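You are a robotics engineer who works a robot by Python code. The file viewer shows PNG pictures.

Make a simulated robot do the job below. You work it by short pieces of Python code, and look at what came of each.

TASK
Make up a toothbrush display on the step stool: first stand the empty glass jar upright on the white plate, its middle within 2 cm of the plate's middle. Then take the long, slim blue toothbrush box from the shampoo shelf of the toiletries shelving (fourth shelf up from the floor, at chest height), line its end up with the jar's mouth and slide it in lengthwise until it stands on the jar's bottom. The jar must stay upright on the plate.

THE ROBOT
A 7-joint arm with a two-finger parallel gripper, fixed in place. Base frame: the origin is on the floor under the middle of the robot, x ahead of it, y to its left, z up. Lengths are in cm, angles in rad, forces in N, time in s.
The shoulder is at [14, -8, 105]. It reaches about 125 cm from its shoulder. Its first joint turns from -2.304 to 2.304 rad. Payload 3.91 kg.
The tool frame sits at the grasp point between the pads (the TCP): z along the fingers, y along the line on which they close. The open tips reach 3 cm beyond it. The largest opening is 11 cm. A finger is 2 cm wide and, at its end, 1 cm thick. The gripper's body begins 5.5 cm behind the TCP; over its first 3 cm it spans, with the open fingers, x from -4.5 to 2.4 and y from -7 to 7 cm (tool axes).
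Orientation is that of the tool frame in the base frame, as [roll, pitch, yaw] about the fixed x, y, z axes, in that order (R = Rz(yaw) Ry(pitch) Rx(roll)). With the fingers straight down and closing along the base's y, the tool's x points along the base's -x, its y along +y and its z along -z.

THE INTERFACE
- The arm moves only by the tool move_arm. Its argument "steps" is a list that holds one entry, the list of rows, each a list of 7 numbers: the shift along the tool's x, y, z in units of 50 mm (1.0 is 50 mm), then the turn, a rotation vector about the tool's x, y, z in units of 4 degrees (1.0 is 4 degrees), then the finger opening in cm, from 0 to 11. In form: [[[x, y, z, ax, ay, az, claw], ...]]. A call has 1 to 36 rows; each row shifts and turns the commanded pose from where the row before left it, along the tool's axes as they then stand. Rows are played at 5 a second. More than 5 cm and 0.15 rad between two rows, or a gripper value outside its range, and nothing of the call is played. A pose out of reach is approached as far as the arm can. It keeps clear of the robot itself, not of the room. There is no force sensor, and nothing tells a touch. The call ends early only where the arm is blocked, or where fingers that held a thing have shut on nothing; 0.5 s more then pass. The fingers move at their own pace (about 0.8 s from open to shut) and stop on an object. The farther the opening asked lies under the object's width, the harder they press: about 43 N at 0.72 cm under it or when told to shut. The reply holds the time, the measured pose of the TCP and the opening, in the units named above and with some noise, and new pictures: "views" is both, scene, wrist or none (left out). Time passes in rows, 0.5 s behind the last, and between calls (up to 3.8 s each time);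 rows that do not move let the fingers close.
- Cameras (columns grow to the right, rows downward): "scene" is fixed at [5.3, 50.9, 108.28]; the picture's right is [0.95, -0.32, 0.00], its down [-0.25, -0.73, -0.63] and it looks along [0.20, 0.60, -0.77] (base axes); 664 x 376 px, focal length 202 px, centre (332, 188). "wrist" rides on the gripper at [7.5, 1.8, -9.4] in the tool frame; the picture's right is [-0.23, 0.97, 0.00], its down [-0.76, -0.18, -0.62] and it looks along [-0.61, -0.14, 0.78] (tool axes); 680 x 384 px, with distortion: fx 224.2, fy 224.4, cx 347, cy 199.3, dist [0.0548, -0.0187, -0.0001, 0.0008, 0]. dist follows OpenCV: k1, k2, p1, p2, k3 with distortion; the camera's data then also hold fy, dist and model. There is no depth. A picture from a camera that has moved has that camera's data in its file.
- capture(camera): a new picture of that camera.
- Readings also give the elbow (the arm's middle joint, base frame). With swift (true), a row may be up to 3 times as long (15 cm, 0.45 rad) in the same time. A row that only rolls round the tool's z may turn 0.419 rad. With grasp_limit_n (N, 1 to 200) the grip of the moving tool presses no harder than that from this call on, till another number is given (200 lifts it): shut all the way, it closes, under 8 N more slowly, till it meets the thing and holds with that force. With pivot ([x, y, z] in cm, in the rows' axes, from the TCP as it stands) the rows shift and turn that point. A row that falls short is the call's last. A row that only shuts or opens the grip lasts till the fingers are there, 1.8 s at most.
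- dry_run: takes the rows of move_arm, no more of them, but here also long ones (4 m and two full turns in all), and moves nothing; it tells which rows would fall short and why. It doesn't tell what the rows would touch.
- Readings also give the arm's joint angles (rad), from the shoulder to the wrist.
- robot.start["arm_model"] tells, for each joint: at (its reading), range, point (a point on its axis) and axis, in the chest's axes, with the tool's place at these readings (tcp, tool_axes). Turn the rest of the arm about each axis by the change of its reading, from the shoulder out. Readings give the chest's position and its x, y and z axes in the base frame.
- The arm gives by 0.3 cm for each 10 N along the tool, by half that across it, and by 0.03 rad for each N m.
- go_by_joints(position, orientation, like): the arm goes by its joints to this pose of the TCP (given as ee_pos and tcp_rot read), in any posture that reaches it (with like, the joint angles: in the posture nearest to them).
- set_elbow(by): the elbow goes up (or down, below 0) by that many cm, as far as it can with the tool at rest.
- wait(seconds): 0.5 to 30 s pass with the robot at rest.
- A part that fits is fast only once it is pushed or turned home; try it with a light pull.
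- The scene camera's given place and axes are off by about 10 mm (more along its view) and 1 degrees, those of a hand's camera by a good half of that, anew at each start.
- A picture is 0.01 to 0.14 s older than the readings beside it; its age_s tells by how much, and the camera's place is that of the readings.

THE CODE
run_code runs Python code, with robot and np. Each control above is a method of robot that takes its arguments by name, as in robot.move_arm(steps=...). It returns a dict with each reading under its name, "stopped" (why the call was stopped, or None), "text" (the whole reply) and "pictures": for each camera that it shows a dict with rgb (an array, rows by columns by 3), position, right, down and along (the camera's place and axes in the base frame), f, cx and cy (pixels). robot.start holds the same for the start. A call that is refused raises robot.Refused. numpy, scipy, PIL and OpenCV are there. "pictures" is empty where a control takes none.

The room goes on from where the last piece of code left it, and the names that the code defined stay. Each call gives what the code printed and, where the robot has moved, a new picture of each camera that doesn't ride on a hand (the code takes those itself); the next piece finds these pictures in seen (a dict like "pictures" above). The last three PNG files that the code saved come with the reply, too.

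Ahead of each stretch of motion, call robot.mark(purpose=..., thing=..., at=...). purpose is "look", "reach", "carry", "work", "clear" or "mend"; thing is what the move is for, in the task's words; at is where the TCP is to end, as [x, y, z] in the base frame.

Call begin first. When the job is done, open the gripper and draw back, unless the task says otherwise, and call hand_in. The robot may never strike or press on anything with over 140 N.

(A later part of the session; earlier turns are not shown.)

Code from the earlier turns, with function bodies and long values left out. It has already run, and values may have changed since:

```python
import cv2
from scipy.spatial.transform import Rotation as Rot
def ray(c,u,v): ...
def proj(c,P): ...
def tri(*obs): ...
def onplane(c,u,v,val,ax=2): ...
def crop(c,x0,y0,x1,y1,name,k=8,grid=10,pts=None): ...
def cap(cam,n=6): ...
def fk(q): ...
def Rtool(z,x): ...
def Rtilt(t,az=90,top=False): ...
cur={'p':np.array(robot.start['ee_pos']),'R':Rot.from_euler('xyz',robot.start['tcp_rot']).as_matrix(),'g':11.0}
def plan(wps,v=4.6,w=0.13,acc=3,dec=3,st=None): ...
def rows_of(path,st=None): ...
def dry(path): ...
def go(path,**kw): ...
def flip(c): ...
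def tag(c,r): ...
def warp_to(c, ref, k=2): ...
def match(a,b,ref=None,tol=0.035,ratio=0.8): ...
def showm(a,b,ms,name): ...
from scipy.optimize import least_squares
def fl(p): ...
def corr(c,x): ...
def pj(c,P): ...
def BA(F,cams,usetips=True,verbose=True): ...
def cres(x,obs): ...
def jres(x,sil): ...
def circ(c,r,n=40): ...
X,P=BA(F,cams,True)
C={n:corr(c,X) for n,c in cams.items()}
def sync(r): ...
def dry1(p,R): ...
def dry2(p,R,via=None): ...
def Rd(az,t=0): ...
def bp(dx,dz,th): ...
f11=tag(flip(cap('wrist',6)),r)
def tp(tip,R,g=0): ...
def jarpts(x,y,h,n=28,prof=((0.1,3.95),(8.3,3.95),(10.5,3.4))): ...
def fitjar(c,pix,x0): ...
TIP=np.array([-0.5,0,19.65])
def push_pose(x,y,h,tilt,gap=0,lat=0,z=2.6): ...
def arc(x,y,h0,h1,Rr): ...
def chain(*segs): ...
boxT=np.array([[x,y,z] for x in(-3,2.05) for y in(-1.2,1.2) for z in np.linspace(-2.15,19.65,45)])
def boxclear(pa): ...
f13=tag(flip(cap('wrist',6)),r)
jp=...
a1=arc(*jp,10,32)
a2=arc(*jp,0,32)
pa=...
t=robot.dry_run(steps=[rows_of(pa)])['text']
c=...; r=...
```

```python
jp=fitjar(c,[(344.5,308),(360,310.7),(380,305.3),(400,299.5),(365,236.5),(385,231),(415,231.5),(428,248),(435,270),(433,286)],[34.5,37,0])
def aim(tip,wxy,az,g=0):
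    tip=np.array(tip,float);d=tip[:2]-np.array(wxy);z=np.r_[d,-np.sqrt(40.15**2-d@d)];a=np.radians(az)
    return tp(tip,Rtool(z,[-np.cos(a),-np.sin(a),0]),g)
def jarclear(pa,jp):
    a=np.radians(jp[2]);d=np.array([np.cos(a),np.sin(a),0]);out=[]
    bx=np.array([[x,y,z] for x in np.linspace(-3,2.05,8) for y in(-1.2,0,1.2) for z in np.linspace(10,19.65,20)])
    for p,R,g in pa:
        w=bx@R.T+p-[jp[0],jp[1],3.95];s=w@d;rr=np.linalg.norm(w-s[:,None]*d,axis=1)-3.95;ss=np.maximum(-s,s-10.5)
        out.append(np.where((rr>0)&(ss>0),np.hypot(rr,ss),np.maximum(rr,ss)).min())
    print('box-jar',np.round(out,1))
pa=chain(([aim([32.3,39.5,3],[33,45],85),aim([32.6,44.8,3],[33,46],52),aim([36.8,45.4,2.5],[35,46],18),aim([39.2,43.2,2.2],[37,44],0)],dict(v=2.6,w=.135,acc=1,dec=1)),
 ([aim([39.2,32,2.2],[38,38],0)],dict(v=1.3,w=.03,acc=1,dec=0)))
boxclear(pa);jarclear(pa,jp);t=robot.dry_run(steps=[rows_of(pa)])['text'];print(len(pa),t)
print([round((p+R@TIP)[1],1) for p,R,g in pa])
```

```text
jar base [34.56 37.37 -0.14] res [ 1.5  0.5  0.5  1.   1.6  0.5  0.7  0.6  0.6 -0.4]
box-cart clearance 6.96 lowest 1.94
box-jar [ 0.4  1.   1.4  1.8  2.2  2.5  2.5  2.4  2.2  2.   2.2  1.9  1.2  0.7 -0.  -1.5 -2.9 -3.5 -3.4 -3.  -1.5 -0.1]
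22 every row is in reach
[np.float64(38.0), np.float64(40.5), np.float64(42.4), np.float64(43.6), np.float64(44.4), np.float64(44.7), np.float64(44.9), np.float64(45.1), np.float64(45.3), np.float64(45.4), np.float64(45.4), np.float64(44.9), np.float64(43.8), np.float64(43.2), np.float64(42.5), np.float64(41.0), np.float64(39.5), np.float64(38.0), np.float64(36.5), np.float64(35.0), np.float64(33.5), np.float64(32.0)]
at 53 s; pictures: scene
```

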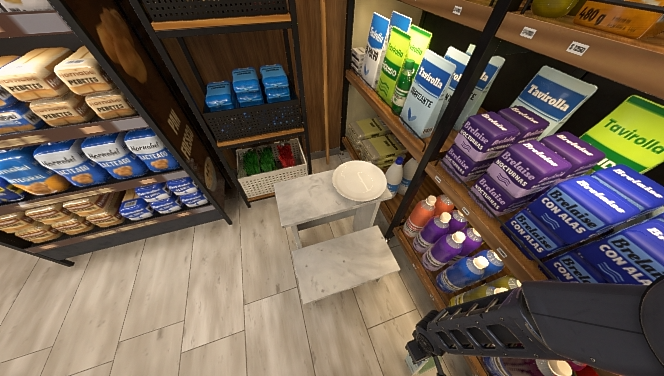

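```python
robot.mark(purpose='mend',thing='empty glass jar',at=list(pa[-1][0]))
r=go(pa)
seq=[tag(flip(robot.capture(camera='wrist')['pictures']['wrist']),r) for _ in range(12)]
f15=seq[-1];c=corr(f15,X)
crop(seq[0],300,150,680,384,'b.png',k=2,grid=0)
crop(f15,0,0,680,384,'a.png',k=2,grid=0,pts=pj(c,jarpts(34.56,27.2,0)))
```

```text
t: 58.0
ee_pos: [38.07, 34.63, 21.31]
tcp_rot: [-2.992, 0.034, -3.135]
gripper_width: 2.19
joint angles: [-1.19, 1.738, -0.089, 1.52, 0.119, 0.012, 1.075]
elbow: [33.98, 40.57, 91.71]
joints allow a turn about the tool's z of: [3.142, -6.283]
chest position: [13.93, 0.01, 104.94]
chest axes: [[1.0, 0.0001, 0.0], [-0.0001, 1.0, 0.0], [0.0, 0.0, 1.0]] 
stopped None | pos err [-0.04 -0.3  -0.3 ] rot err [ 0.001 -0.004  0.002]
at 59 s; pictures: scene, b.png, a.png
```

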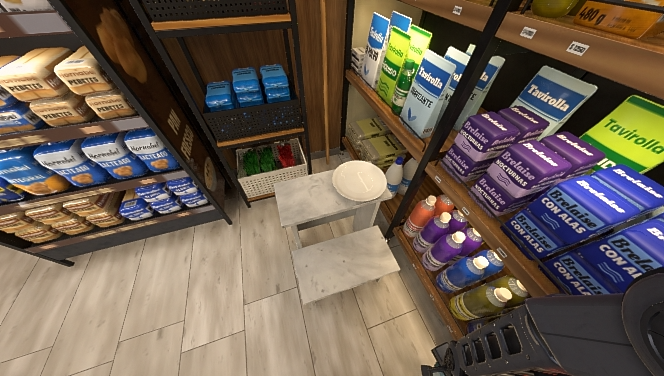

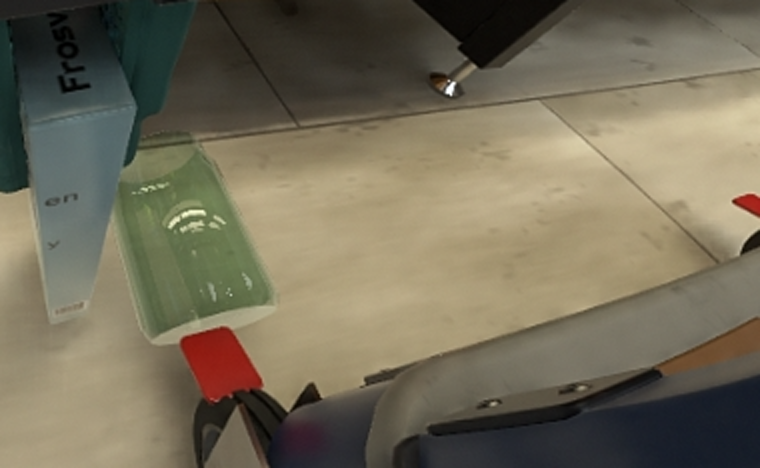

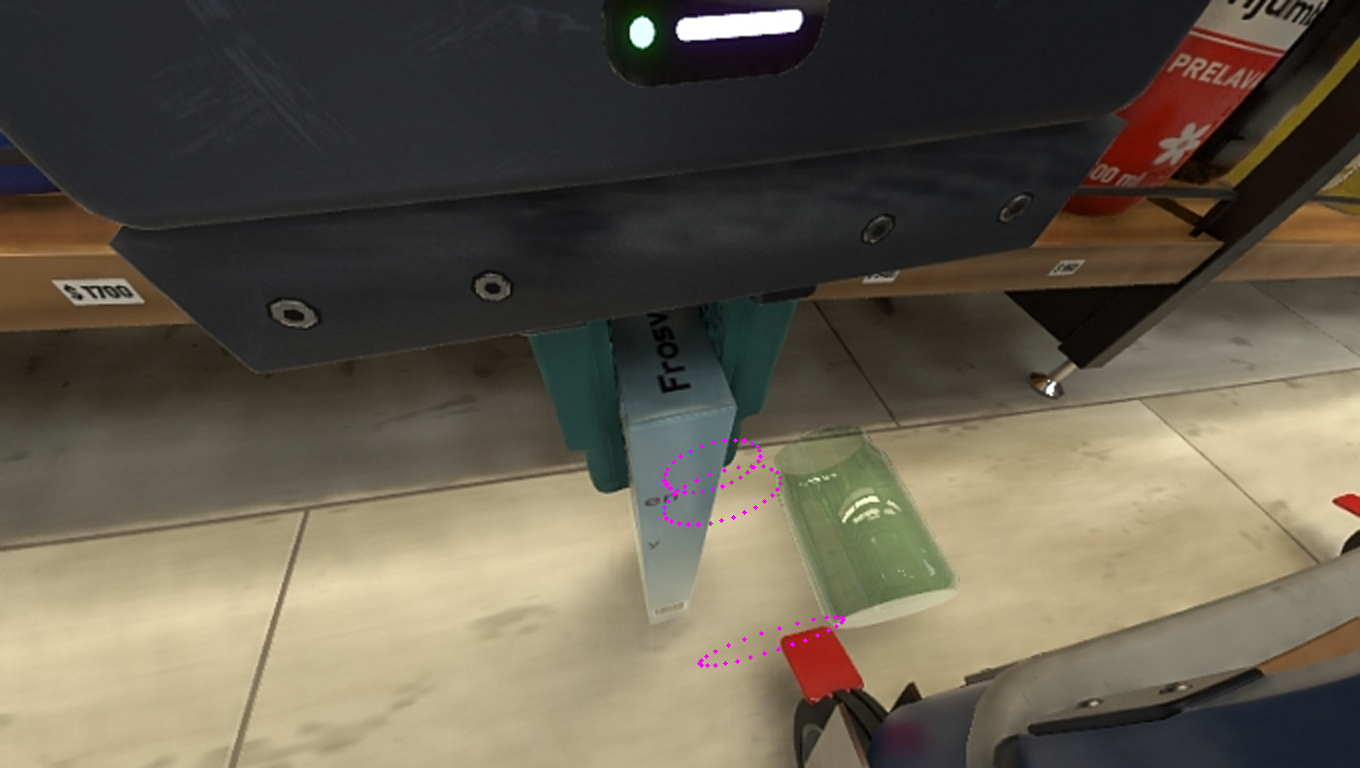

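```python
seq2=[tag(flip(robot.capture(camera='wrist')['pictures']['wrist']),r) for _ in range(6)]
crop(seq2[0],380,150,680,350,'b.png',k=4)
crop(seq2[-1],380,150,680,350,'a.png',k=4)
def green(f):
    a=f['rgb'].astype(int);m=((a[...,1]-a[...,0]>5)&(a[...,1]-a[...,2]>22)&(a[...,0]>a[...,2])).astype(np.uint8);m=cv2.morphologyEx(m,cv2.MORPH_OPEN,np.ones((3,3)))
    n,l,s,ce=cv2.connectedComponentsWithStats(m);i=1+np.argmax(s[1:,4]);return onplane(corr(f,X),*ce[i],3.95)
print([green(f)[:2].tolist() for f in seq+seq2])
```

```text
[[39.16, 24.22], [39.17, 23.58], [39.16, 22.94], [39.16, 22.33], [39.14, 21.92], [39.16, 21.32], [39.12, 20.98], [39.12, 20.61], [39.09, 20.13], [39.09, 19.63], [39.09, 19.3], [39.05, 18.88], [38.93, 15.35], [38.9, 15.36], [38.94, 15.31], [38.91, 15.36], [38.9, 15.37], [38.93, 15.33]]
at 61 s; pictures: b.png, a.png
```

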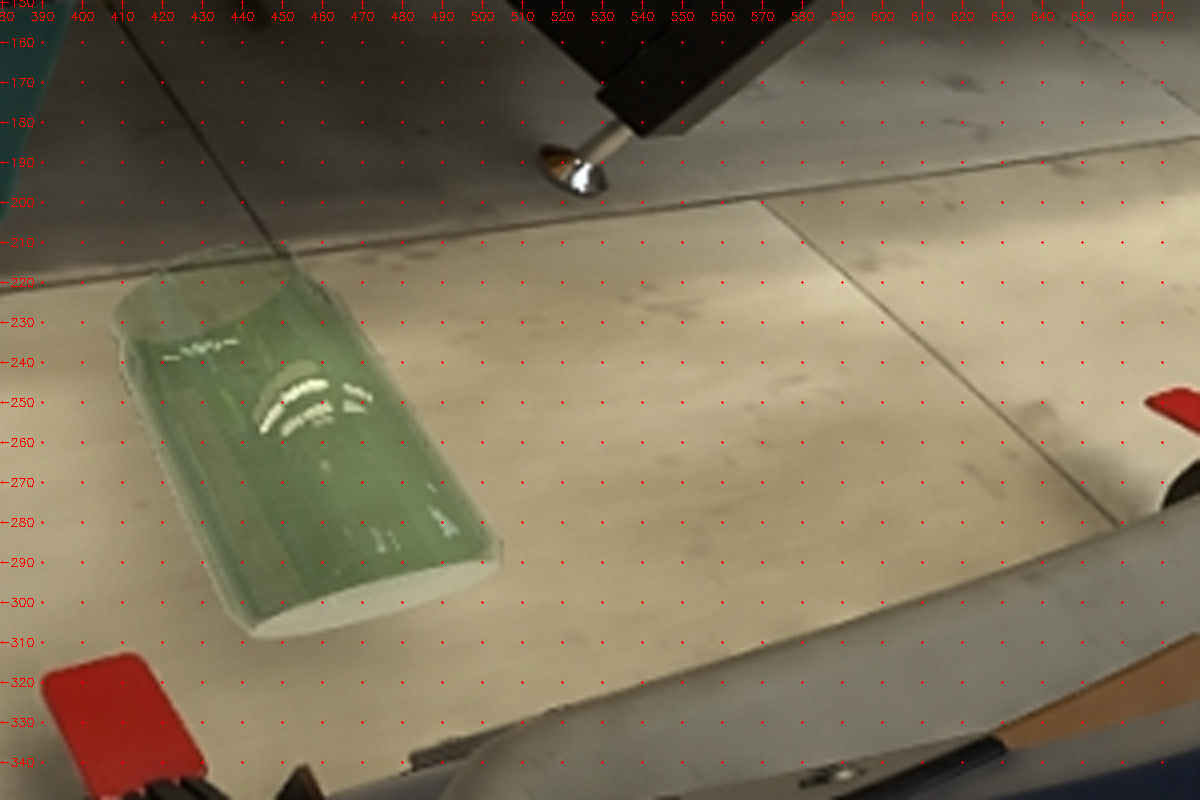

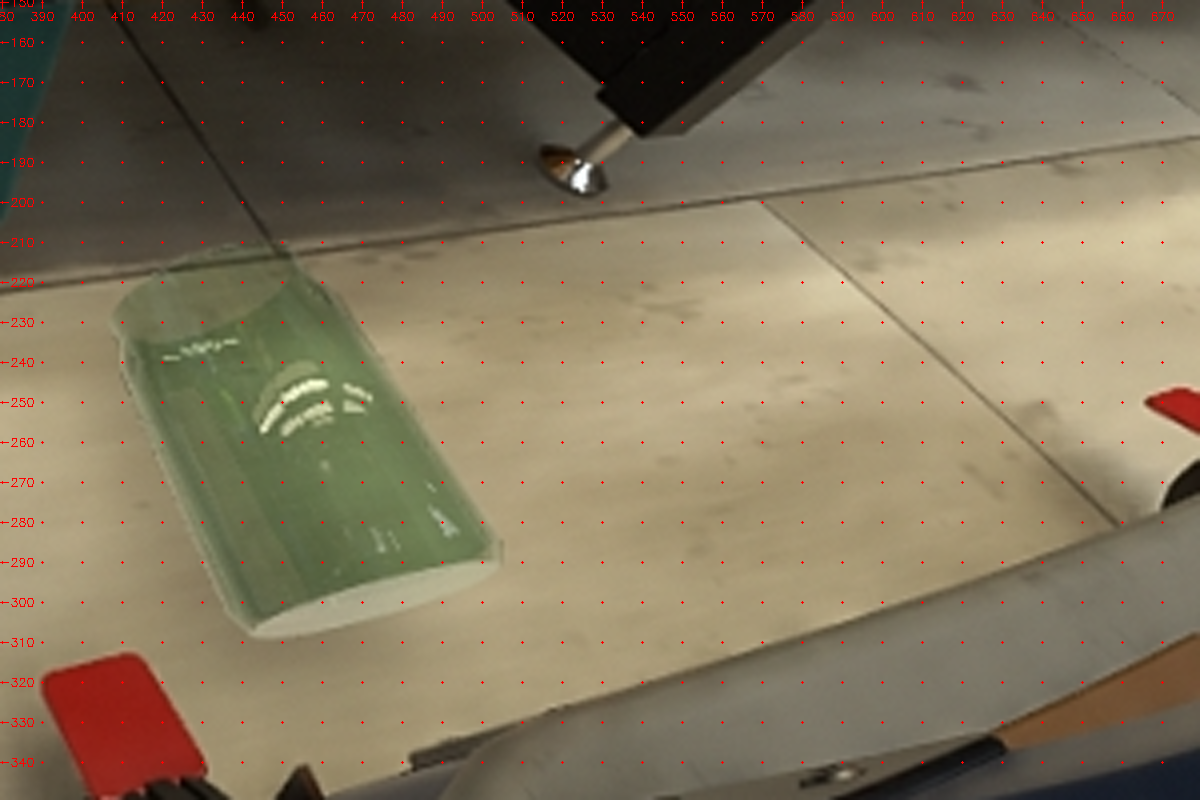

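```python
f16=tag(flip(cap('wrist',8)),r);c=corr(f16,X)
def jarpts(x,y,h,n=28,prof=((0.0,3.6),(0.5,3.95),(8.5,3.95),(9.3,3.55),(10.5,3.5))):
    a=np.radians(h);d=np.array([np.cos(a),np.sin(a),0]);e1=np.array([-d[1],d[0],0]);t=np.linspace(0,2*np.pi,n,endpoint=False)
    return np.concatenate([np.array([x,y,3.95])+s*d+r*(np.cos(t)[:,None]*e1+np.sin(t)[:,None]*[0,0,1]) for s,r in prof])
jp=fitjar(c,[(409.5,241),(420,266),(435,299),(448,308.7),(480,302),(503,292),(500,278),(484,254),(466,227),(445,211.5),(425,214),(408,227)],[34.5,15,0])
crop(f16,395,195,520,320,'a.png',k=8,pts=pj(c,jarpts(*jp)))
print('far brake',onplane(c,667,250,7.7),onplane(c,675,246.5,7.7),'near brake',onplane(c,390,318,7.7),onplane(c,414,313,7.7),'foot',onplane(c,523,193,0))
print('floor line',onplane(c,380,222.5,0),onplane(c,570,199.5,0),onplane(c,678,184,0),onplane(c,152,255,0))
ys=np.array([green(f)[1] for f in seq]);rem=ys-15.33;i=np.arange(12)
for k in(1e-4,.02,.04,.06,.08,.1):
    def model(x,i):
        v0,a=x;T=np.log(1+k*v0/a)/k;s=lambda t:(v0+a/k)*(1-np.exp(-k*t))/k-a*t/k
        return s(T)-s(i),T
    so=least_squares(lambda x:model(x,i)[0]-rem,[.6,.02],bounds=(1e-6,5));v0,a=so.x
    ti=np.linspace(-15,0,1500);t0=ti[np.argmin(abs(model(so.x,ti)[0]-13))];vr=(v0+a/k)*np.exp(-k*t0)-a/k;dt=vr/7.5
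    D=lambda v:(v*dt)/k-a/k/k*np.log(1+k*v*dt/a)
    print(k,so.x.round(4),'rms',np.sqrt(2*so.cost/12).round(3),'dt',round(dt,3),'Tstop',round(model(so.x,0)[1]*dt,1),'D18,20,23',[round(D(v)) for v in(18,20,23)])
```

```text
jar base [34.56 15.91 -2.35] res [0.8 0.7 0.7 0.7 0.1 0.8 0.9 0.8 0.6 2.  0.2 0.6]
far brake [ 34.14 -14.3    7.7 ] [ 34.25 -16.69   7.7 ] near brake [34.33 28.13  7.7 ] [34.26 25.64  7.7 ] foot [ 50.96 -12.28   0.  ]
floor line [48.42 20.94  0.  ] [ 48.09 -22.02   0.  ] [ 48.11 -62.1    0.  ] [48.39 52.86  0.  ]
0.0001 [0.5815 0.0192] rms 0.072 dt 0.094 Tstop 2.9 D18,20,23 [75, 92, 122]
0.02 [0.6045 0.0131] rms 0.065 dt 0.102 Tstop 3.3 D18,20,23 [48, 56, 68]
0.04 [0.6331 0.0076] rms 0.063 dt 0.112 Tstop 4.1 D18,20,23 [39, 44, 52]
0.06 [0.6687 0.0031] rms 0.069 dt 0.124 Tstop 5.5 D18,20,23 [34, 38, 44]
0.08 [0.7166 0.    ] rms 0.088 dt 0.139 Tstop 19.0 D18,20,23 [31, 35, 40]
0.1 [0.9589 0.    ] rms 0.403 dt 0.173 Tstop 19.9 D18,20,23 [31, 35, 40]
at 61 s; pictures: a.png
```

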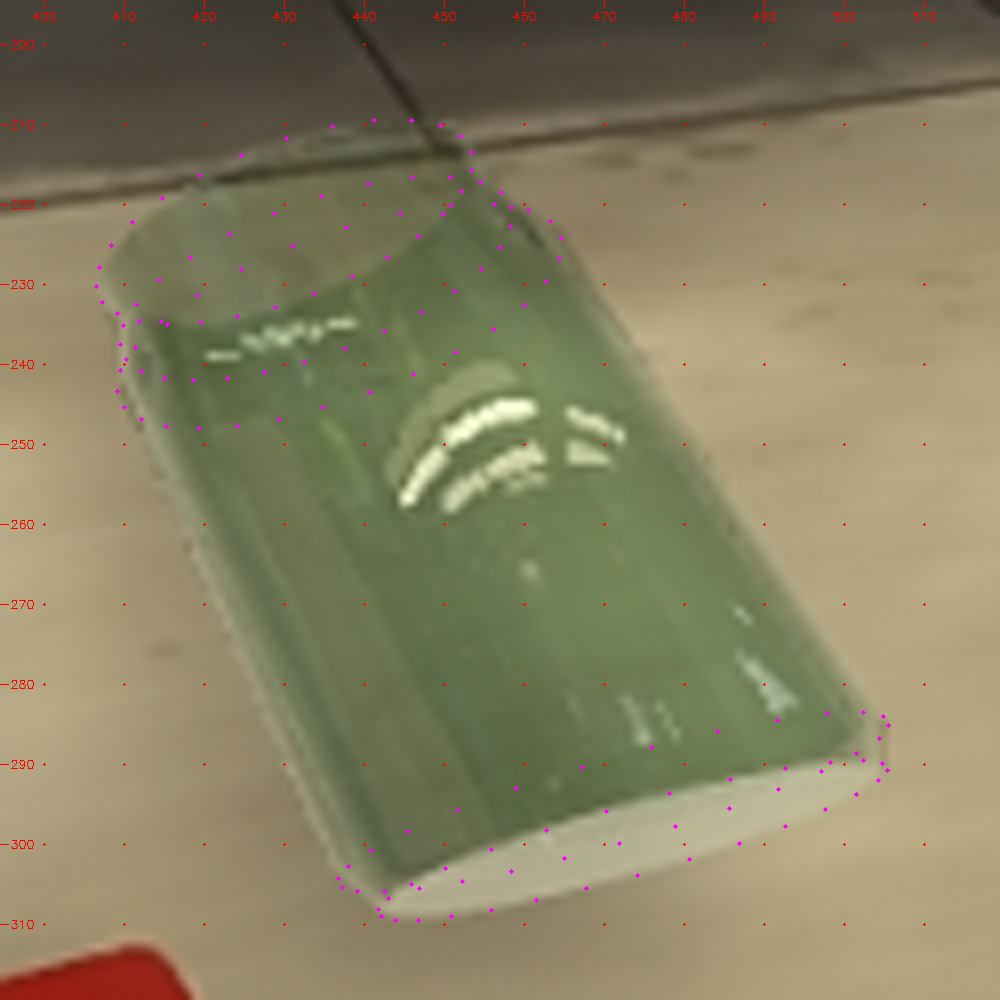

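```python
pa=chain(([aim([39.0,24,2.2],[41,35],0)],dict(v=2.2,w=.05,acc=1,dec=2)))
ysp=[22.2,18.8,14.8,10.8,8.5]
pb_=[aim([39.0,y,2.2],[41,35-(24-y)*.5],0) for y in ysp]
boxclear(pa+pb_);jarclear(pa,jp);t=robot.dry_run(steps=[rows_of(pa+pb_)])['text'];print(len(pa),t)
if t.startswith('every'):
    robot.mark(purpose='mend',thing='empty glass jar',at=list(pb_[-1][0]))
    r=go(pa)
    f17=tag(flip(cap('wrist',4)),r);c=corr(f17,X)
    crop(f17,0,0,680,384,'a.png',k=2,grid=0,pts=pj(c,jarpts(*jp)))
```

```text
box-cart clearance 7.23 lowest 1.53
box-jar [10.   7.7  5.5  4.   3.2]
5 every row is in reach
t: 62.2
ee_pos: [39.54, 29.19, 21.01]
tcp_rot: [-2.863, -0.049, 3.131]
gripper_width: 2.19
joint angles: [-1.105, 1.758, -0.086, 1.515, 0.051, 0.141, 1.063]
elbow: [38.16, 38.54, 90.4]
joints allow a turn about the tool's z of: [2.967, -5.061]
chest position: [13.94, 0.01, 104.94]
chest axes: [[1.0, 0.0001, -0.0001], [-0.0001, 1.0, 0.0], [0.0001, 0.0, 1.0]] 
stopped None | pos err [ 0.06 -0.2  -0.09] rot err [-0.     0.001  0.003]
at 62 s; pictures: scene, a.png
```

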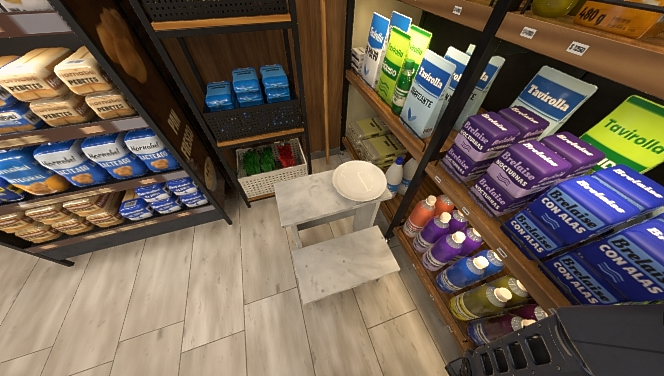

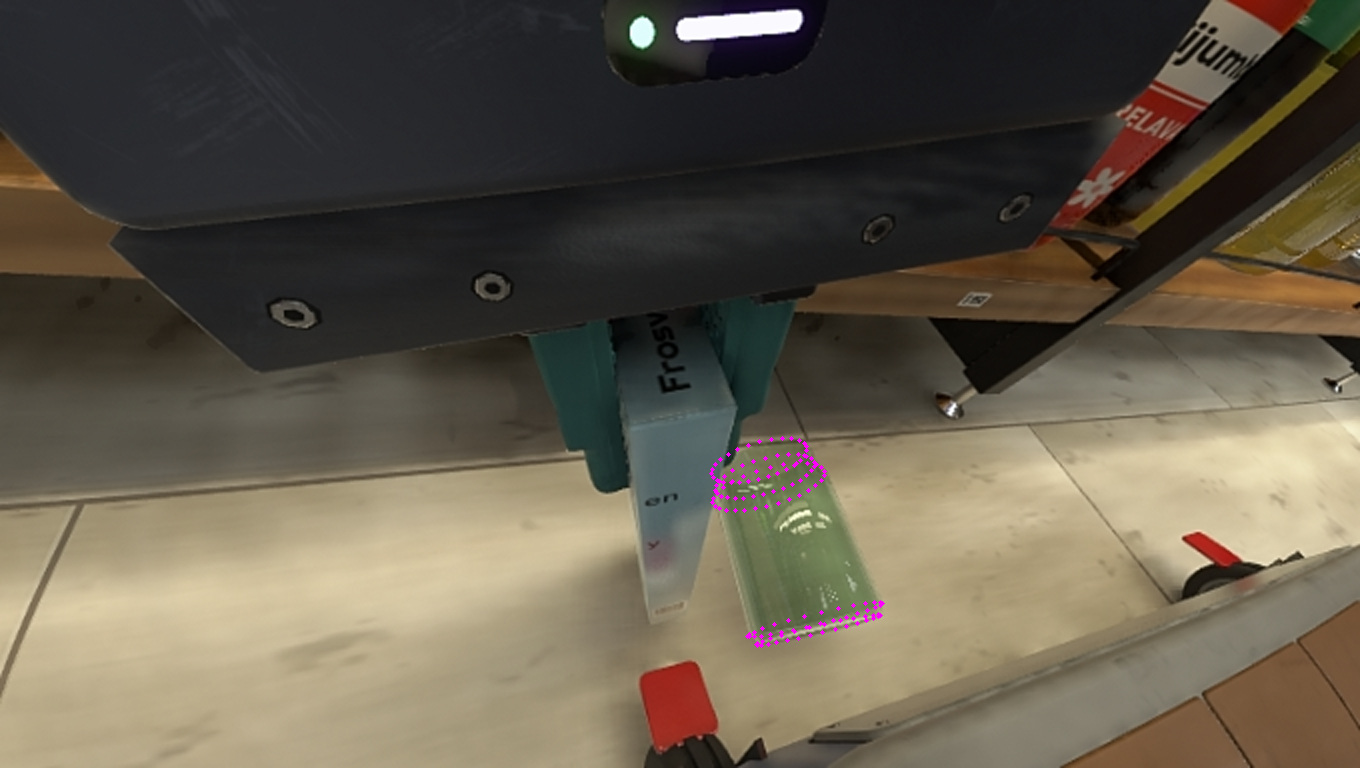

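```python
ysp=[22.4,19.4,15.6,11.8,8.8]
pb_=[aim([38.9,y,2.3],[41-(24-y)*.05,35-(24-y)*.45],0.5) for y in ysp]
t=robot.dry_run(steps=[rows_of(pb_)])['text'];print(t)
if t.startswith('every'):
    r=go(pb_)
    seq=[tag(flip(robot.capture(camera='wrist')['pictures']['wrist']),r) for _ in range(40)]
    out=[]
    for f in seq[::3]:
        try: out.append(green(f)[:2].tolist())
        except Exception as e: out.append(None)
    print(out)
    crop(seq[-1],0,0,680,384,'a.png',k=2,grid=0)
```

```text
would fall short: row 4, 5 (row 4: the arm would meet the robot's body; short by 1.0 cm and 0.017 rad; no clear posture reaches the last pose from here; it does with the tool turned by [-0.192, 0.157, -0.087] rad about the base axes)
at 62 s; pictures: scene
```

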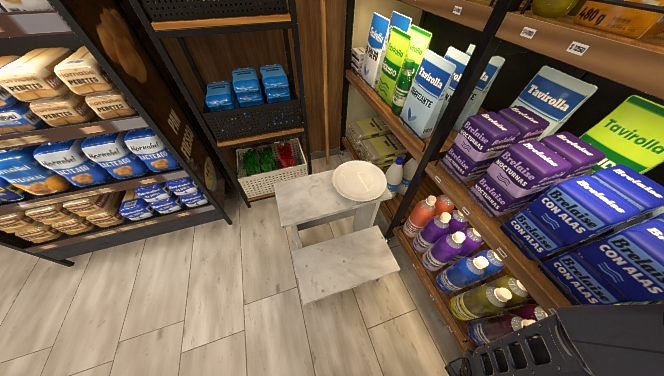

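```python
pb_=[aim([39.1,y,2.3],[41.1,35-(24-y)*.47],0) for y in ysp]
t=robot.dry_run(steps=[rows_of(pb_)])['text'];print(t)
if t.startswith('every'):
    r=go(pb_)
    seq=[tag(flip(robot.capture(camera='wrist')['pictures']['wrist']),r) for _ in range(40)]
    out=[]
    for f in seq[::3]:
        try: out.append(green(f)[:2].tolist())
        except Exception as e: out.append(None)
    print(out)
    crop(seq[-1],0,0,680,384,'a.png',k=2,grid=0)
```

```text
every row is in reach
t: 63.7
ee_pos: [39.76, 17.83, 19.41]
tcp_rot: [-2.645, -0.04, 3.119]
gripper_width: 2.19
joint angles: [-1.129, 1.84, -0.164, 1.541, 0.002, 0.23, 1.147]
elbow: [36.39, 37.75, 86.35]
joints allow a turn about the tool's z of: [1.047, -5.061]
chest position: [13.94, -0.0, 104.94]
chest axes: [[1.0, 0.0001, -0.0001], [-0.0001, 1.0, 0.0], [0.0001, 0.0, 1.0]] 
stopped None | pos err [ 0.18 -0.31 -0.18] rot err [-0.001 -0.004  0.001]
[[38.81, 0.37], [38.66, -3.76], [38.54, -7.39], [38.44, -10.74], [38.3, -13.96], [38.0, -17.31], [37.89, -20.01], [37.64, -23.46], [37.43, -26.02], [37.2, -28.45], [37.15, -30.97], [36.86, -32.87], [36.6, -34.32], [36.3, -35.9]]
at 67 s; pictures: scene, a.png
```

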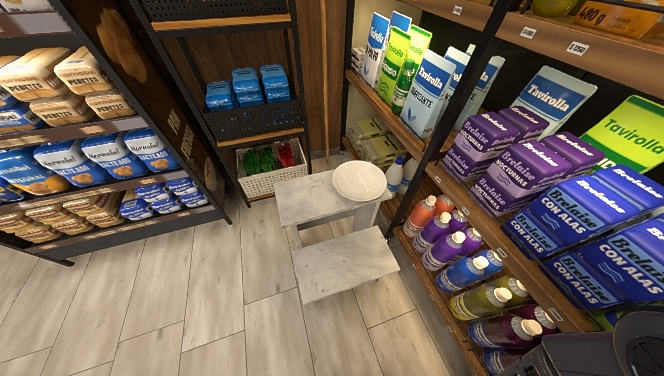

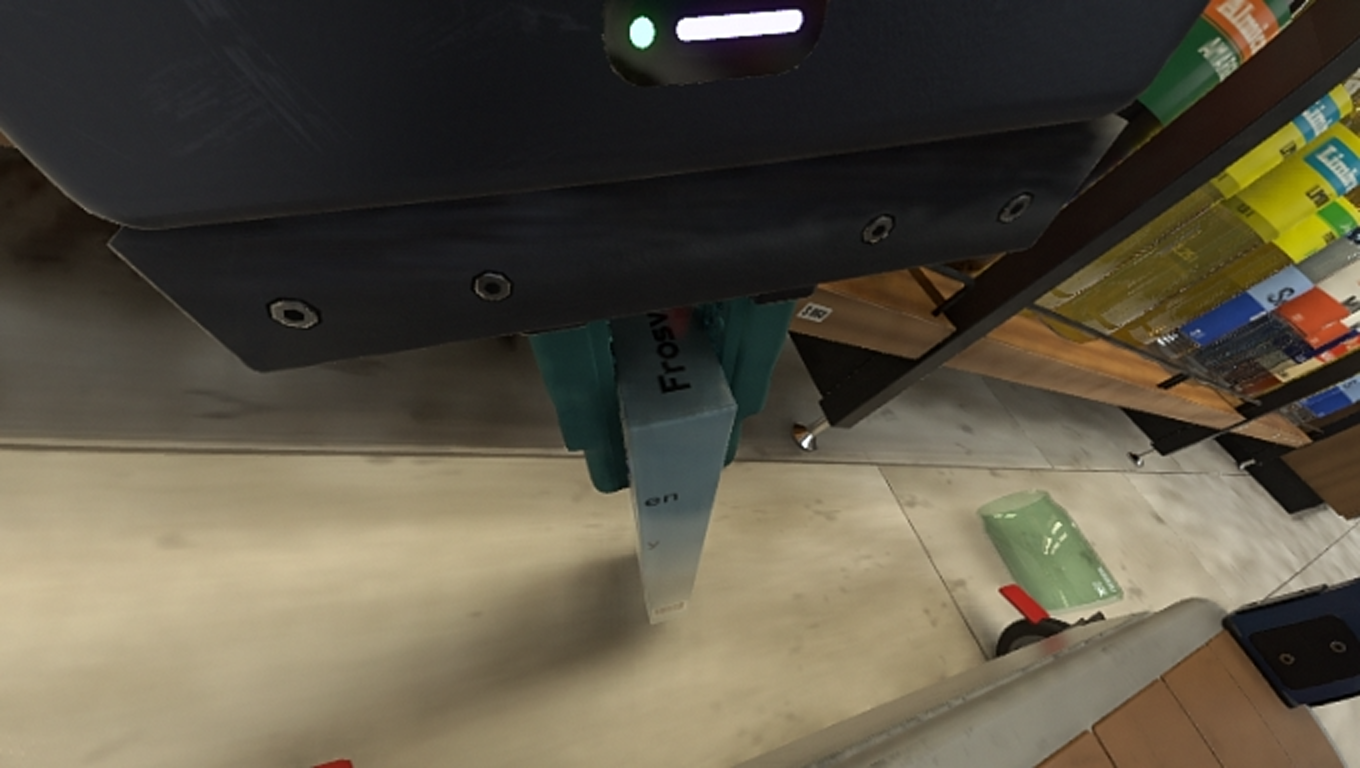

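```python
f18=tag(flip(cap('wrist',6)),r);c=corr(f18,X)
print(green(f18))
crop(f18,480,230,600,330,'a.png',k=8)
print('foot',onplane(c,402,218,0),'joint',onplane(c,439,232.5,0))
```

```text
[ 35.44 -41.89   3.95]
foot [ 51.04 -12.73   0.  ] joint [ 47.92 -22.44   0.  ]
at 69 s; pictures: a.png
```

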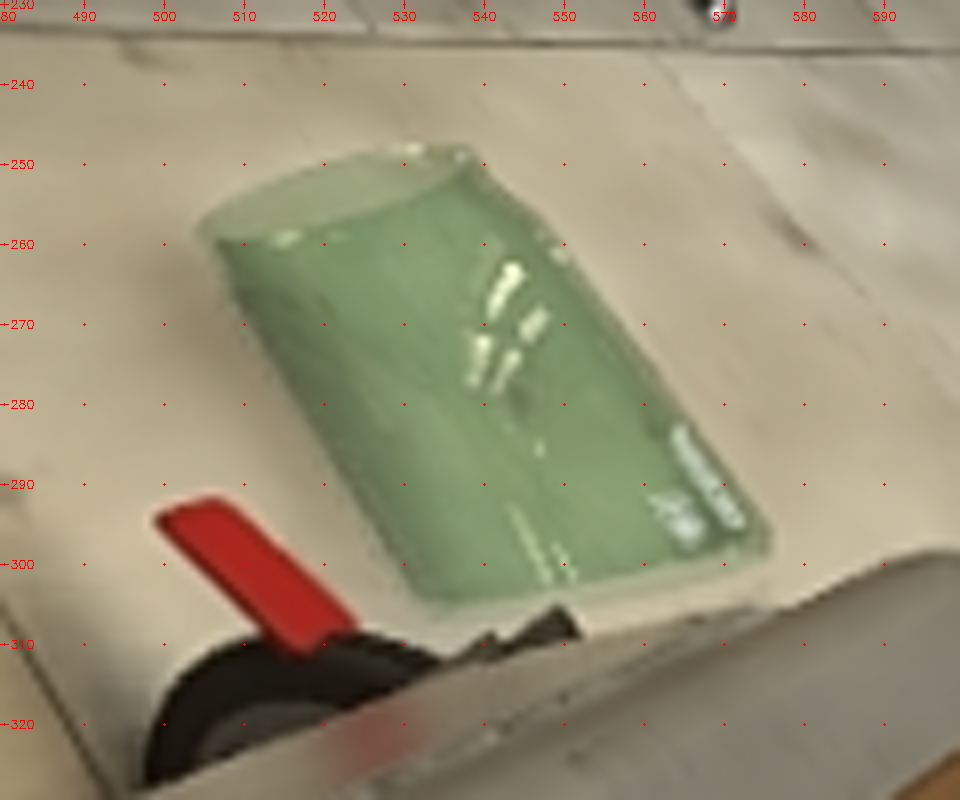

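```python
jp=fitjar(c,[(504,258),(515,251.5),(535,247.6),(549,258),(562,277),(575,296),(573,302),(555,304.5),(536,306.5),(529,301),(518,282),(508,265)],[31,-41,-8])
o,d=ray(C['s'],262.5,137);o=f11['tR'].T@(o-f11['tp']);d=f11['tR'].T@d
print('camera housing far end (tool)',[(o+d*(y-o[1])/d[1]).round(1).tolist() for y in(0.3,1.8,3.3)])
Rp=Rtilt(0,81);boxpos=np.array([8.5,92,49.85])
pa=chain(([aim([39.1,26,4.5],[41.1,35.5],0),aim([36,44,14],[36.5,47],8),aim([22,64,42],[22,62],45),tp([10,85,55.5],Rp),tp(boxpos+[0,0,2.5],Rp),tp(boxpos,Rp)],dict(v=4.6,w=.12,acc=2,dec=5)))
boxclear(pa)
for p,R,g in pa: print((p+R@TIP).round(1),end=' ')
t=robot.dry_run(steps=[rows_of(pa)])['text'];print(len(pa),t)
if t.startswith('every'):
    robot.mark(purpose='mend',thing='blue toothbrush box',at=list(pa[-1][0]))
    r=go(pa)
    f19=tag(flip(cap('wrist',4)),r)
    crop(f19,0,0,680,384,'a.png',k=2,grid=0)
```

```text
jar base [ 30.67 -40.88  -8.21] res [-0.3  0.8  1.   0.7  1.5  2.4 -0.7  1.1  1.5  0.6  1.2  1.2]
camera housing far end (tool) [[10.6, 0.3, -13.1], [9.5, 1.8, -11.9], [8.4, 3.3, -10.6]]
box-cart clearance 6.61 lowest 1.7
[39.1 10.8  2.4] [39.1 14.9  2.6] [39.1 20.9  3.4] [39.1 26.7  4.7] [38.8 31.9  6.5] [38.  36.5  8.8] [37.  40.6 11.4] [35.9 44.4 14.3] [34.6 47.7 17.7] [33.1 50.4 21.4] [31.4 52.8 25.1] [29.6 55.  28.9] [27.7 57.2 32.7] [25.7 59.5 36.3] [23.6 61.9 39.7] [21.6 64.6 42.6] [19.6 67.3 45.3] [17.6 70.2 48. ] [15.5 73.3 50.5] [13.6 76.6 52.8] [11.8 80.2 54.6] [10.2 84.3 55.5] [ 9.3 87.9 55. ] [ 8.7 90.7 53.9] [ 8.5 92.  52.1] [ 8.5 92.  50.6] [ 8.5 92.  49.8] 27 every row is in reach
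t: 75.4
ee_pos: [8.58, 91.49, 69.41]
tcp_rot: [3.14, -0.003, -1.724]
gripper_width: 2.19
joint angles: [-1.527, 1.4, 0.295, 0.698, -0.332, 1.079, 0.325]
elbow: [15.03, 46.07, 110.28]
joints allow a turn about the tool's z of: [2.967, -3.491]
chest position: [13.93, 0.01, 104.94]
chest axes: [[1.0, 0.0001, 0.0], [-0.0001, 1.0, -0.0001], [0.0, 0.0001, 1.0]] 
stopped None | pos err [ 0.16 -0.02 -0.09] rot err [-0.003  0.002  0.004]
at 75 s; pictures: scene, a.png
```

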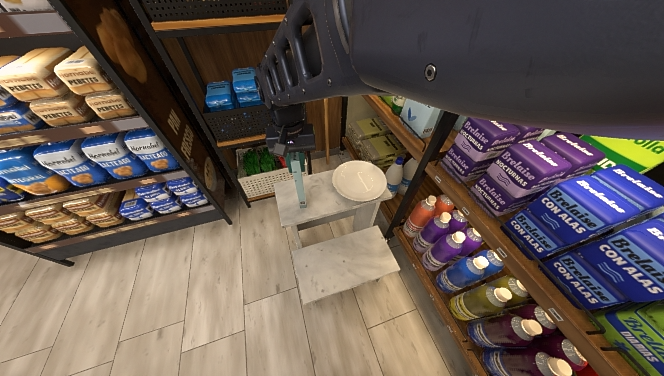

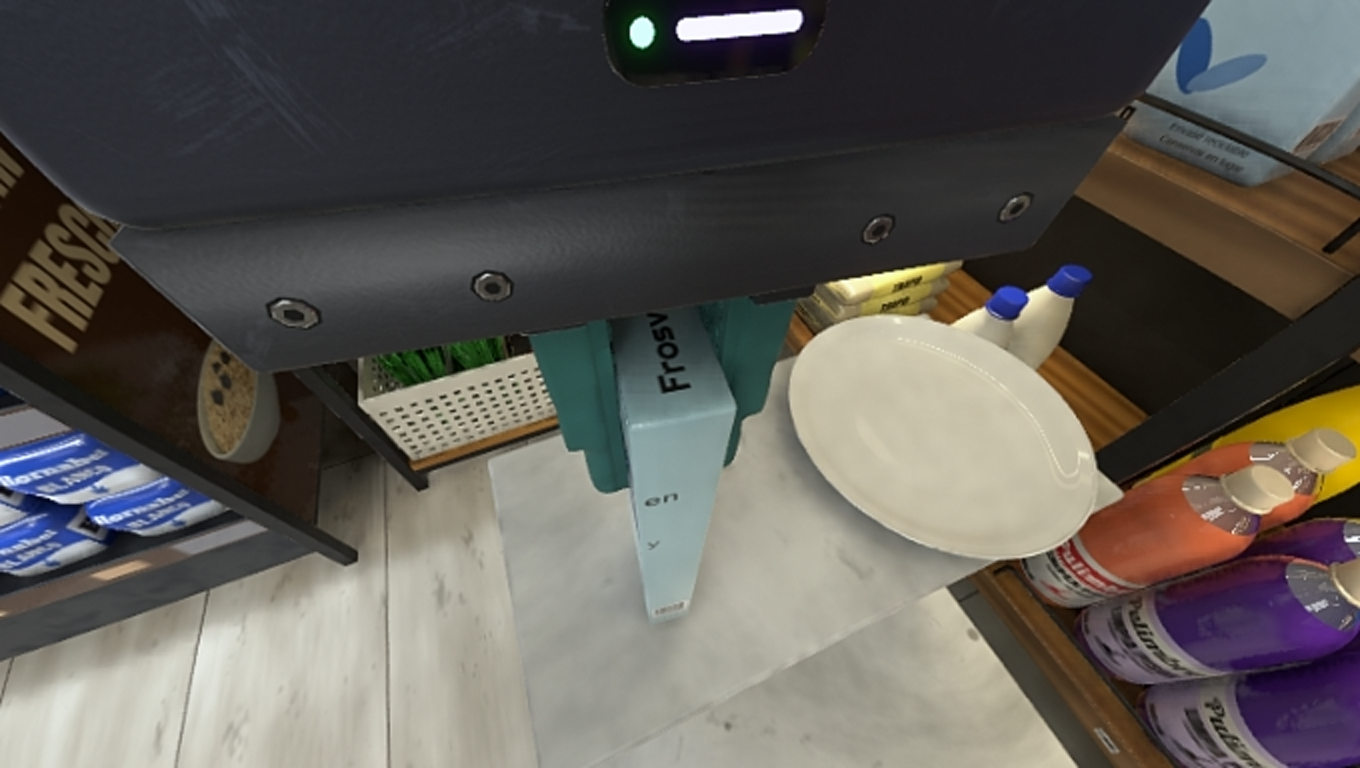

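```python
SH=np.array([13.93,-8,104.96])
def pol(az,rad,z): a=np.radians(az);return np.array([SH[0]+rad*np.cos(a),SH[1]+rad*np.sin(a),z])
pc=cur['p'].copy()
robot.mark(purpose='clear',thing='blue toothbrush box',at=list(pol(10,18,138)))
st={'p':pc,'R':Rp,'g':6}
pa=[(pc,Rp,6)]+plan([(pc+[0,-1,7],Rp,7),([12,58,112],Rtilt(0,75),11),(pol(78,24,136),Rtilt(0,50),11),(pol(45,18.5,138),Rtilt(0,20),11),(pol(10,18,138),Rtilt(0,-12),11)],st=st,v=4.85,w=.145,acc=1,dec=1)
p2=plan([(pol(-35,18.5,138),Rtilt(0,-58),11),(pol(-68,27,134),Rtilt(0,-98),11),(pol(-76,44,108),Rtilt(0,-145),11),(pol(-74,44,70),Rtilt(0,-180),11),([29,-44,28],Rtilt(0,-188),11)],st={'p':pa[-1][0],'R':pa[-1][1],'g':11},v=4.85,w=.145,acc=1,dec=2)
t=robot.dry_run(steps=[rows_of(pa)])['text'];print(len(pa),len(p2),t)
t2=robot.dry_run(steps=[rows_of((pa+p2)[2::3])])['text'];print(t2)
if t.startswith('every') and t2.startswith('every'):
    r=go(pa)
    f20=tag(flip(cap('wrist',2)),r)
    crop(f20,0,0,680,384,'a.png',k=2,grid=0)
```

```text
32 36 every row is in reach
every row is in reach
t: 83.0
ee_pos: [31.8, -4.9, 137.95]
tcp_rot: [-3.137, 0.002, 2.935]
gripper_width: 10.81
joint angles: [-0.613, -0.719, -0.161, 2.173, -0.11, 1.681, 0.688]
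elbow: [-11.81, -27.13, 148.56]
joints allow a turn about the tool's z of: [4.189, -4.887]
chest position: [13.93, -0.0, 104.94]
chest axes: [[1.0, 0.0001, 0.0], [-0.0001, 1.0, 0.0], [0.0, 0.0, 1.0]] 
stopped None | pos err [ 0.14 -0.03 -0.05] rot err [-0.005 -0.001  0.003]
at 83 s; pictures: scene, a.png
```

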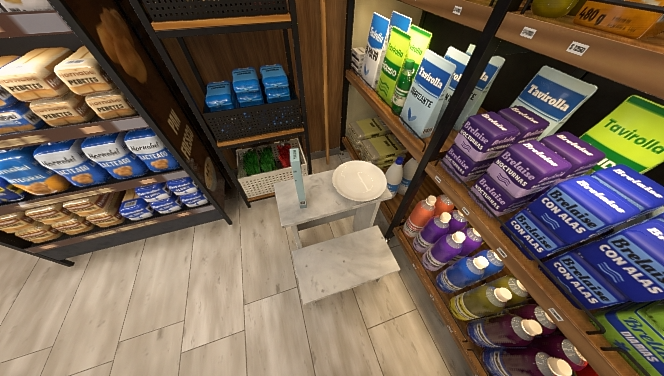

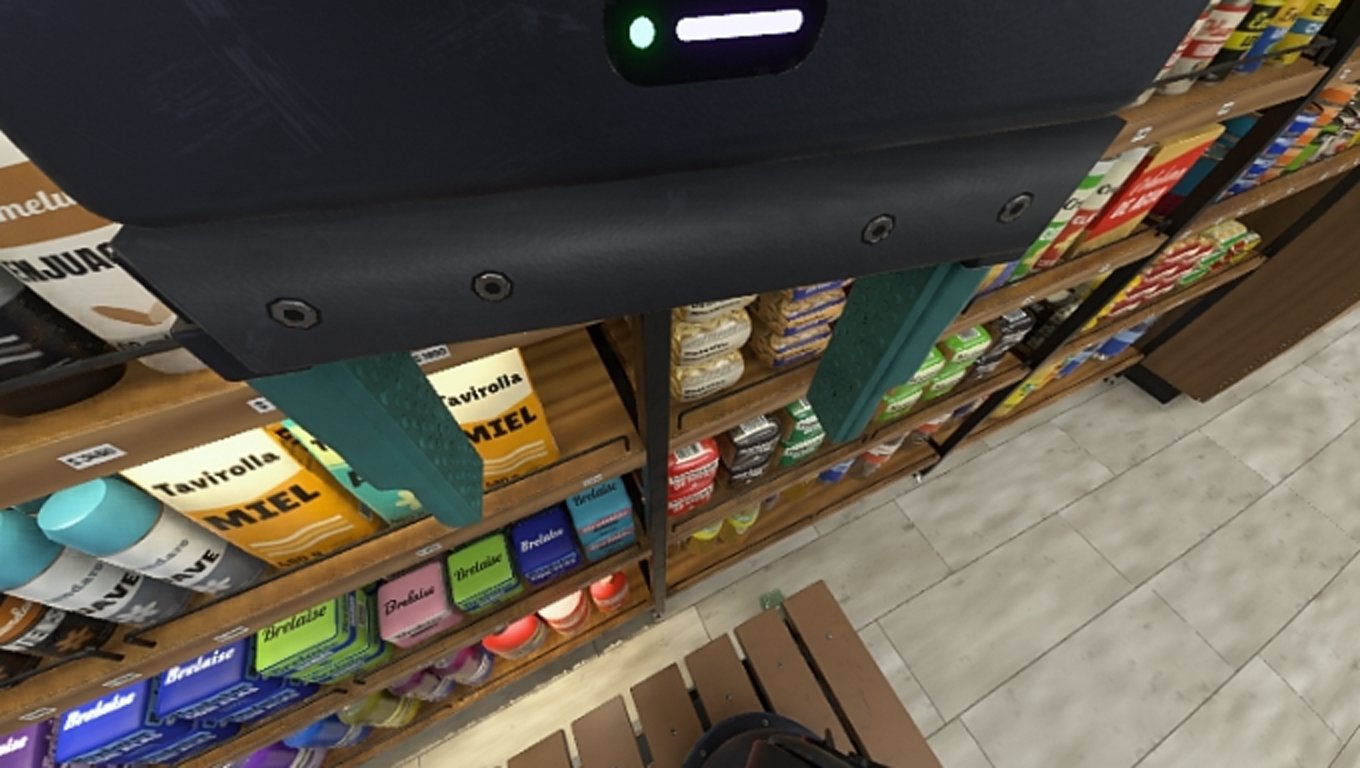

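```python
robot.mark(purpose='mend',thing='empty glass jar',at=[37.5,-42,5.7])
pa=plan([(pol(-35,18.5,138),Rtilt(0,-58),11),(pol(-70,27,134),Rtilt(0,-100),11),(pol(-77,44,108),Rtilt(0,-148),11),(pol(-73,43,62),Rtilt(0,-186),11)],v=4.85,w=.145,acc=1,dec=2)
t=robot.dry_run(steps=[rows_of(pa)])['text'];print(len(pa),t)
if t.startswith('every'):
    r=go(pa)
    f21=tag(flip(cap('wrist',4)),r)
    crop(f21,0,0,680,384,'a.png',k=2,grid=0)
```

```text
29 every row is in reach
t: 91.3
ee_pos: [26.78, -49.28, 61.94]
tcp_rot: [3.141, 0.001, -0.106]
gripper_width: 10.81
joint angles: [1.433, 0.969, 0.162, 2.346, 0.691, -0.211, 1.227]
elbow: [21.36, -54.71, 132.06]
joints allow a turn about the tool's z of: [2.618, -6.283]
chest position: [13.93, -0.01, 104.94]
chest axes: [[1.0, 0.0001, 0.0], [-0.0001, 1.0, 0.0001], [0.0, -0.0001, 1.0]] 
stopped None | pos err [ 0.28 -0.16 -0.06] rot err [-0.     0.001 -0.001]
at 91 s; pictures: scene, a.png
```

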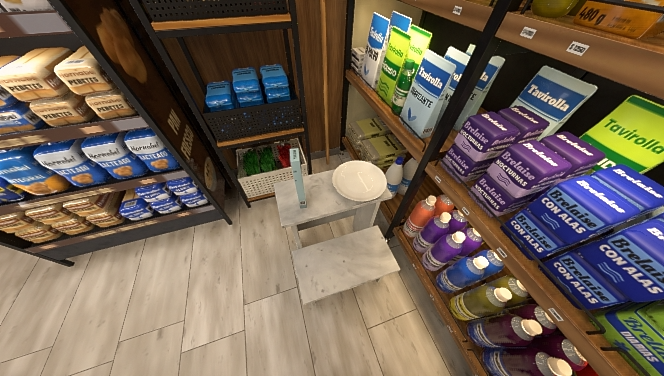

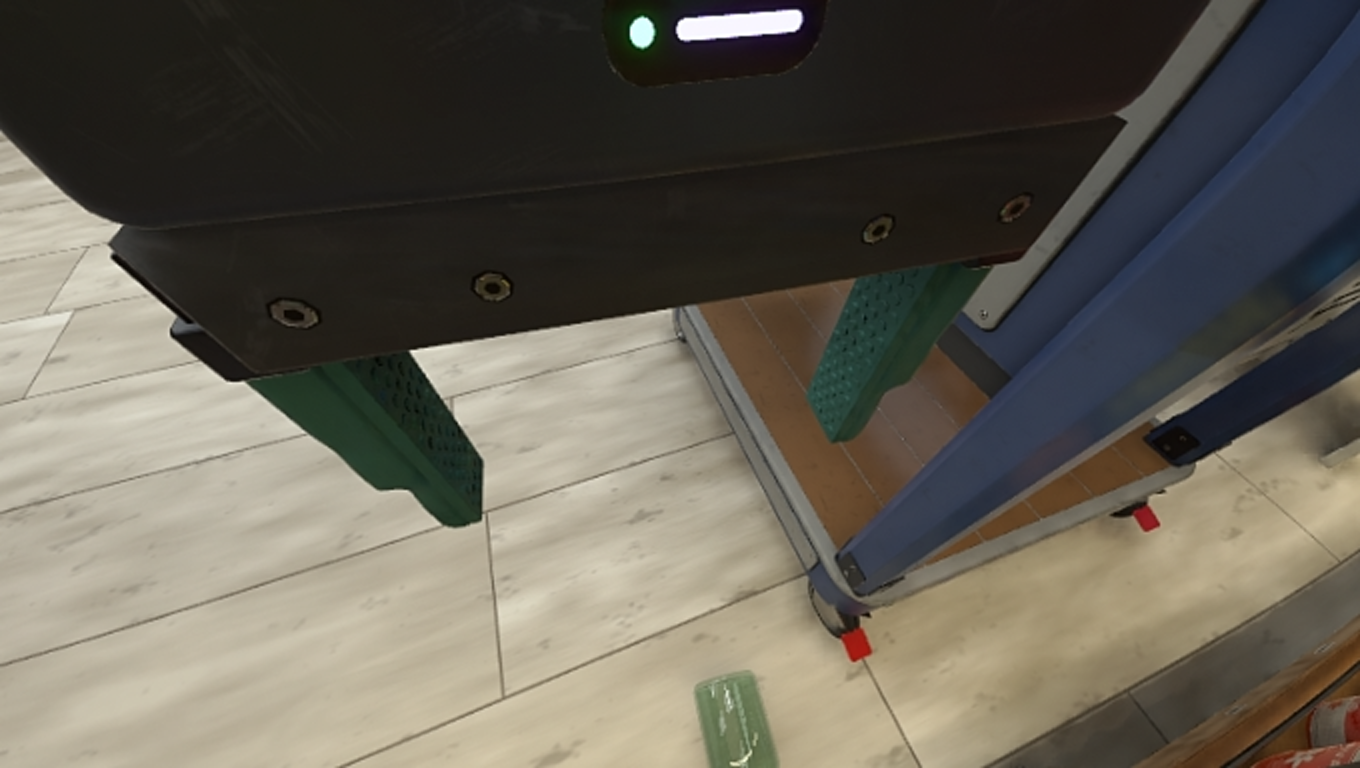

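```python
c=corr(f21,X);c18=corr(f18,X);c20=corr(f20,X)
jq=fitjar(c,[(347.5,345),(350,360),(354,380),(360,338),(373,335),(381,350),(388,380)],jp)
crop(f18,380,120,680,260,'a.png',k=4)
crop(f21,540,290,680,384,'b.png',k=6)
def gpose(j,s=7.0,dl=5,zt=5.7):
    a=np.radians(j[2]);d=np.array([np.cos(a),np.sin(a),0]);R=Rtilt(dl,j[2]+180);cpt=np.array([j[0],j[1],3.95])+s*d
    return cpt-R[:,2]*(zt-3.95)/-R[2,2],R
for dl in(0,5):
    p,R=gpose(jp,dl=dl,zt=4)
    print(p.round(1),robot.dry_run(steps=[rows_of([(np.array([33,-44,40.]),R,11),(p+[-1,0,14],R,11),(p+[0,0,5],R,11),(p,R,11)])])['text'])
```

```text
jar base [ 30.67 -42.66 -10.27] res [ 0.3  0.3  1.   0.3 -0.3  0.7  0.9]
[ 37.6 -41.9   4. ] would fall short: row 4 (row 4: the arm would meet the robot's body; short by 1.6 cm and 0.0 rad; no clear posture reaches the last pose from here)
[ 37.6 -41.9   4. ] would fall short: row 4 (row 4: the arm would meet the robot's body; short by 2.0 cm and 0.0 rad; no clear posture reaches the last pose from here)
at 91 s; pictures: scene, a.png, b.png
```

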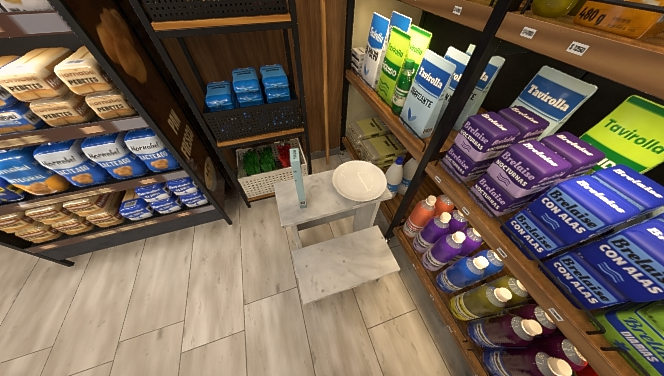

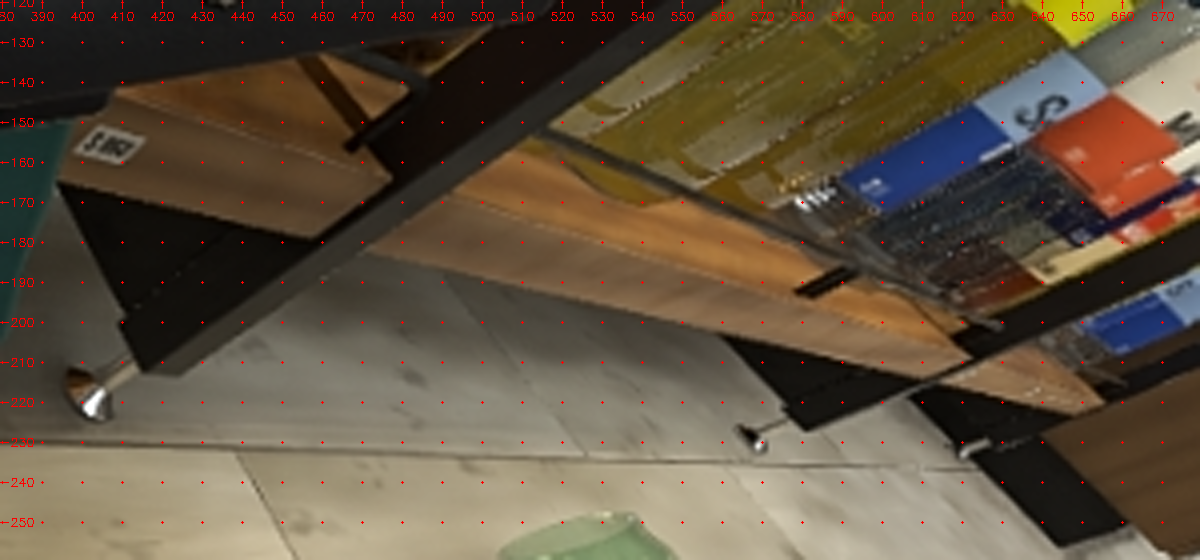

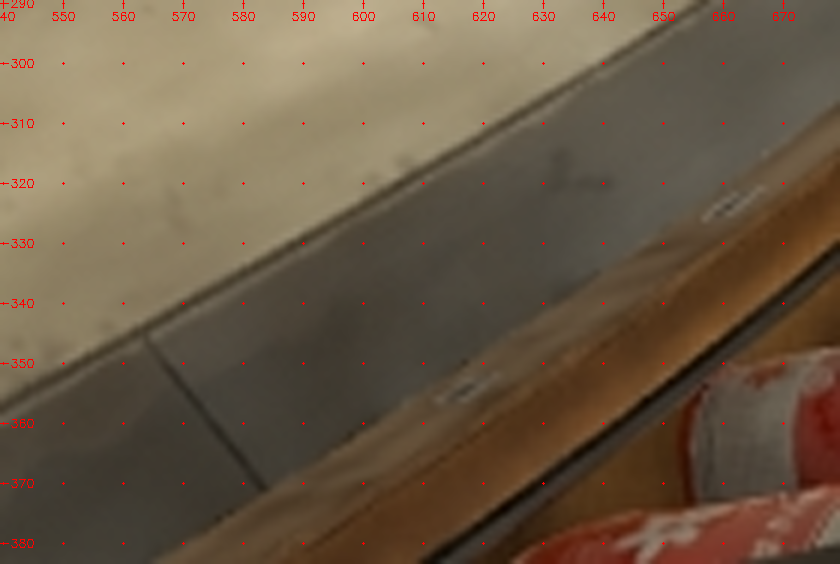

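```python
def gpose(j,s=6.7,dl=3,be=4,back=1.7):
    a=np.radians(j[2]);d=np.array([np.cos(a),np.sin(a),0]);R=Rot.from_rotvec(d*np.radians(be)).as_matrix()@Rtilt(dl,j[2]+180);cpt=np.array([j[0],j[1],3.95])+s*d
    return cpt-R[:,2]*back,R
for dl,be in((3,0),(3,4),(3,8),(0,4)):
    p,R=gpose(jq,dl=dl,be=be,back=0)
    print(dl,be,R[:,2].round(2),robot.dry_run(steps=[rows_of([(np.array([33,-46,40.]),R,11),(p-R[:,2]*14,R,11),(p-R[:,2]*5,R,11),(p,R,11)])])['text'])
p,R=gpose(jq)
pa=plan([(p-R[:,2]*13+[-2,0,0],R,11)],acc=2,dec=3)
t=robot.dry_run(steps=[rows_of(pa)])['text'];print(len(pa),t)
if t.startswith('every'):
    r=go(pa)
    f22=tag(flip(cap('wrist',6)),r);c=corr(f22,X)
    crop(f22,0,0,680,384,'a.png',k=2,grid=0,pts=pj(c,jarpts(*jq)))
    crop(f22,260,250,420,384,'b.png',k=6)
```

```text
3 0 [-0.05  0.01 -1.  ] would fall short: row 4 (row 4: the arm would meet the robot's body; short by 1.4 cm and 0.0 rad; no clear posture reaches the last pose from here)
3 4 [-0.04  0.08 -1.  ] would fall short: row 4 (row 4: the arm would meet the robot's body; short by 1.7 cm and 0.0 rad; no clear posture reaches the last pose from here)
3 8 [-0.03  0.15 -0.99] would fall short: row 4 (row 4: the arm would meet the robot's body; short by 2.2 cm and 0.0 rad; no clear posture reaches the last pose from here)
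0 4 [ 0.01  0.07 -1.  ] would fall short: row 4 (row 4: joint 2 at its end (1 is at the shoulder); short by 1.3 cm and 0.0 rad; no clear posture reaches the last pose from here)
13 every row is in reach
t: 94.3
ee_pos: [36.13, -45.24, 18.76]
tcp_rot: [-3.074, 0.054, -0.177]
gripper_width: 10.81
joint angles: [1.216, 1.805, 0.148, 1.573, 0.81, -0.218, 1.285]
elbow: [32.43, -56.17, 88.47]
joints allow a turn about the tool's z of: [2.618, -6.283]
chest position: [13.93, -0.01, 104.94]
chest axes: [[1.0, 0.0001, 0.0], [-0.0001, 1.0, 0.0001], [0.0, -0.0001, 1.0]] 
stopped None | pos err [ 0.29 -0.24  0.17] rot err [-0.002  0.002 -0.001]
at 94 s; pictures: scene, a.png, b.png
```

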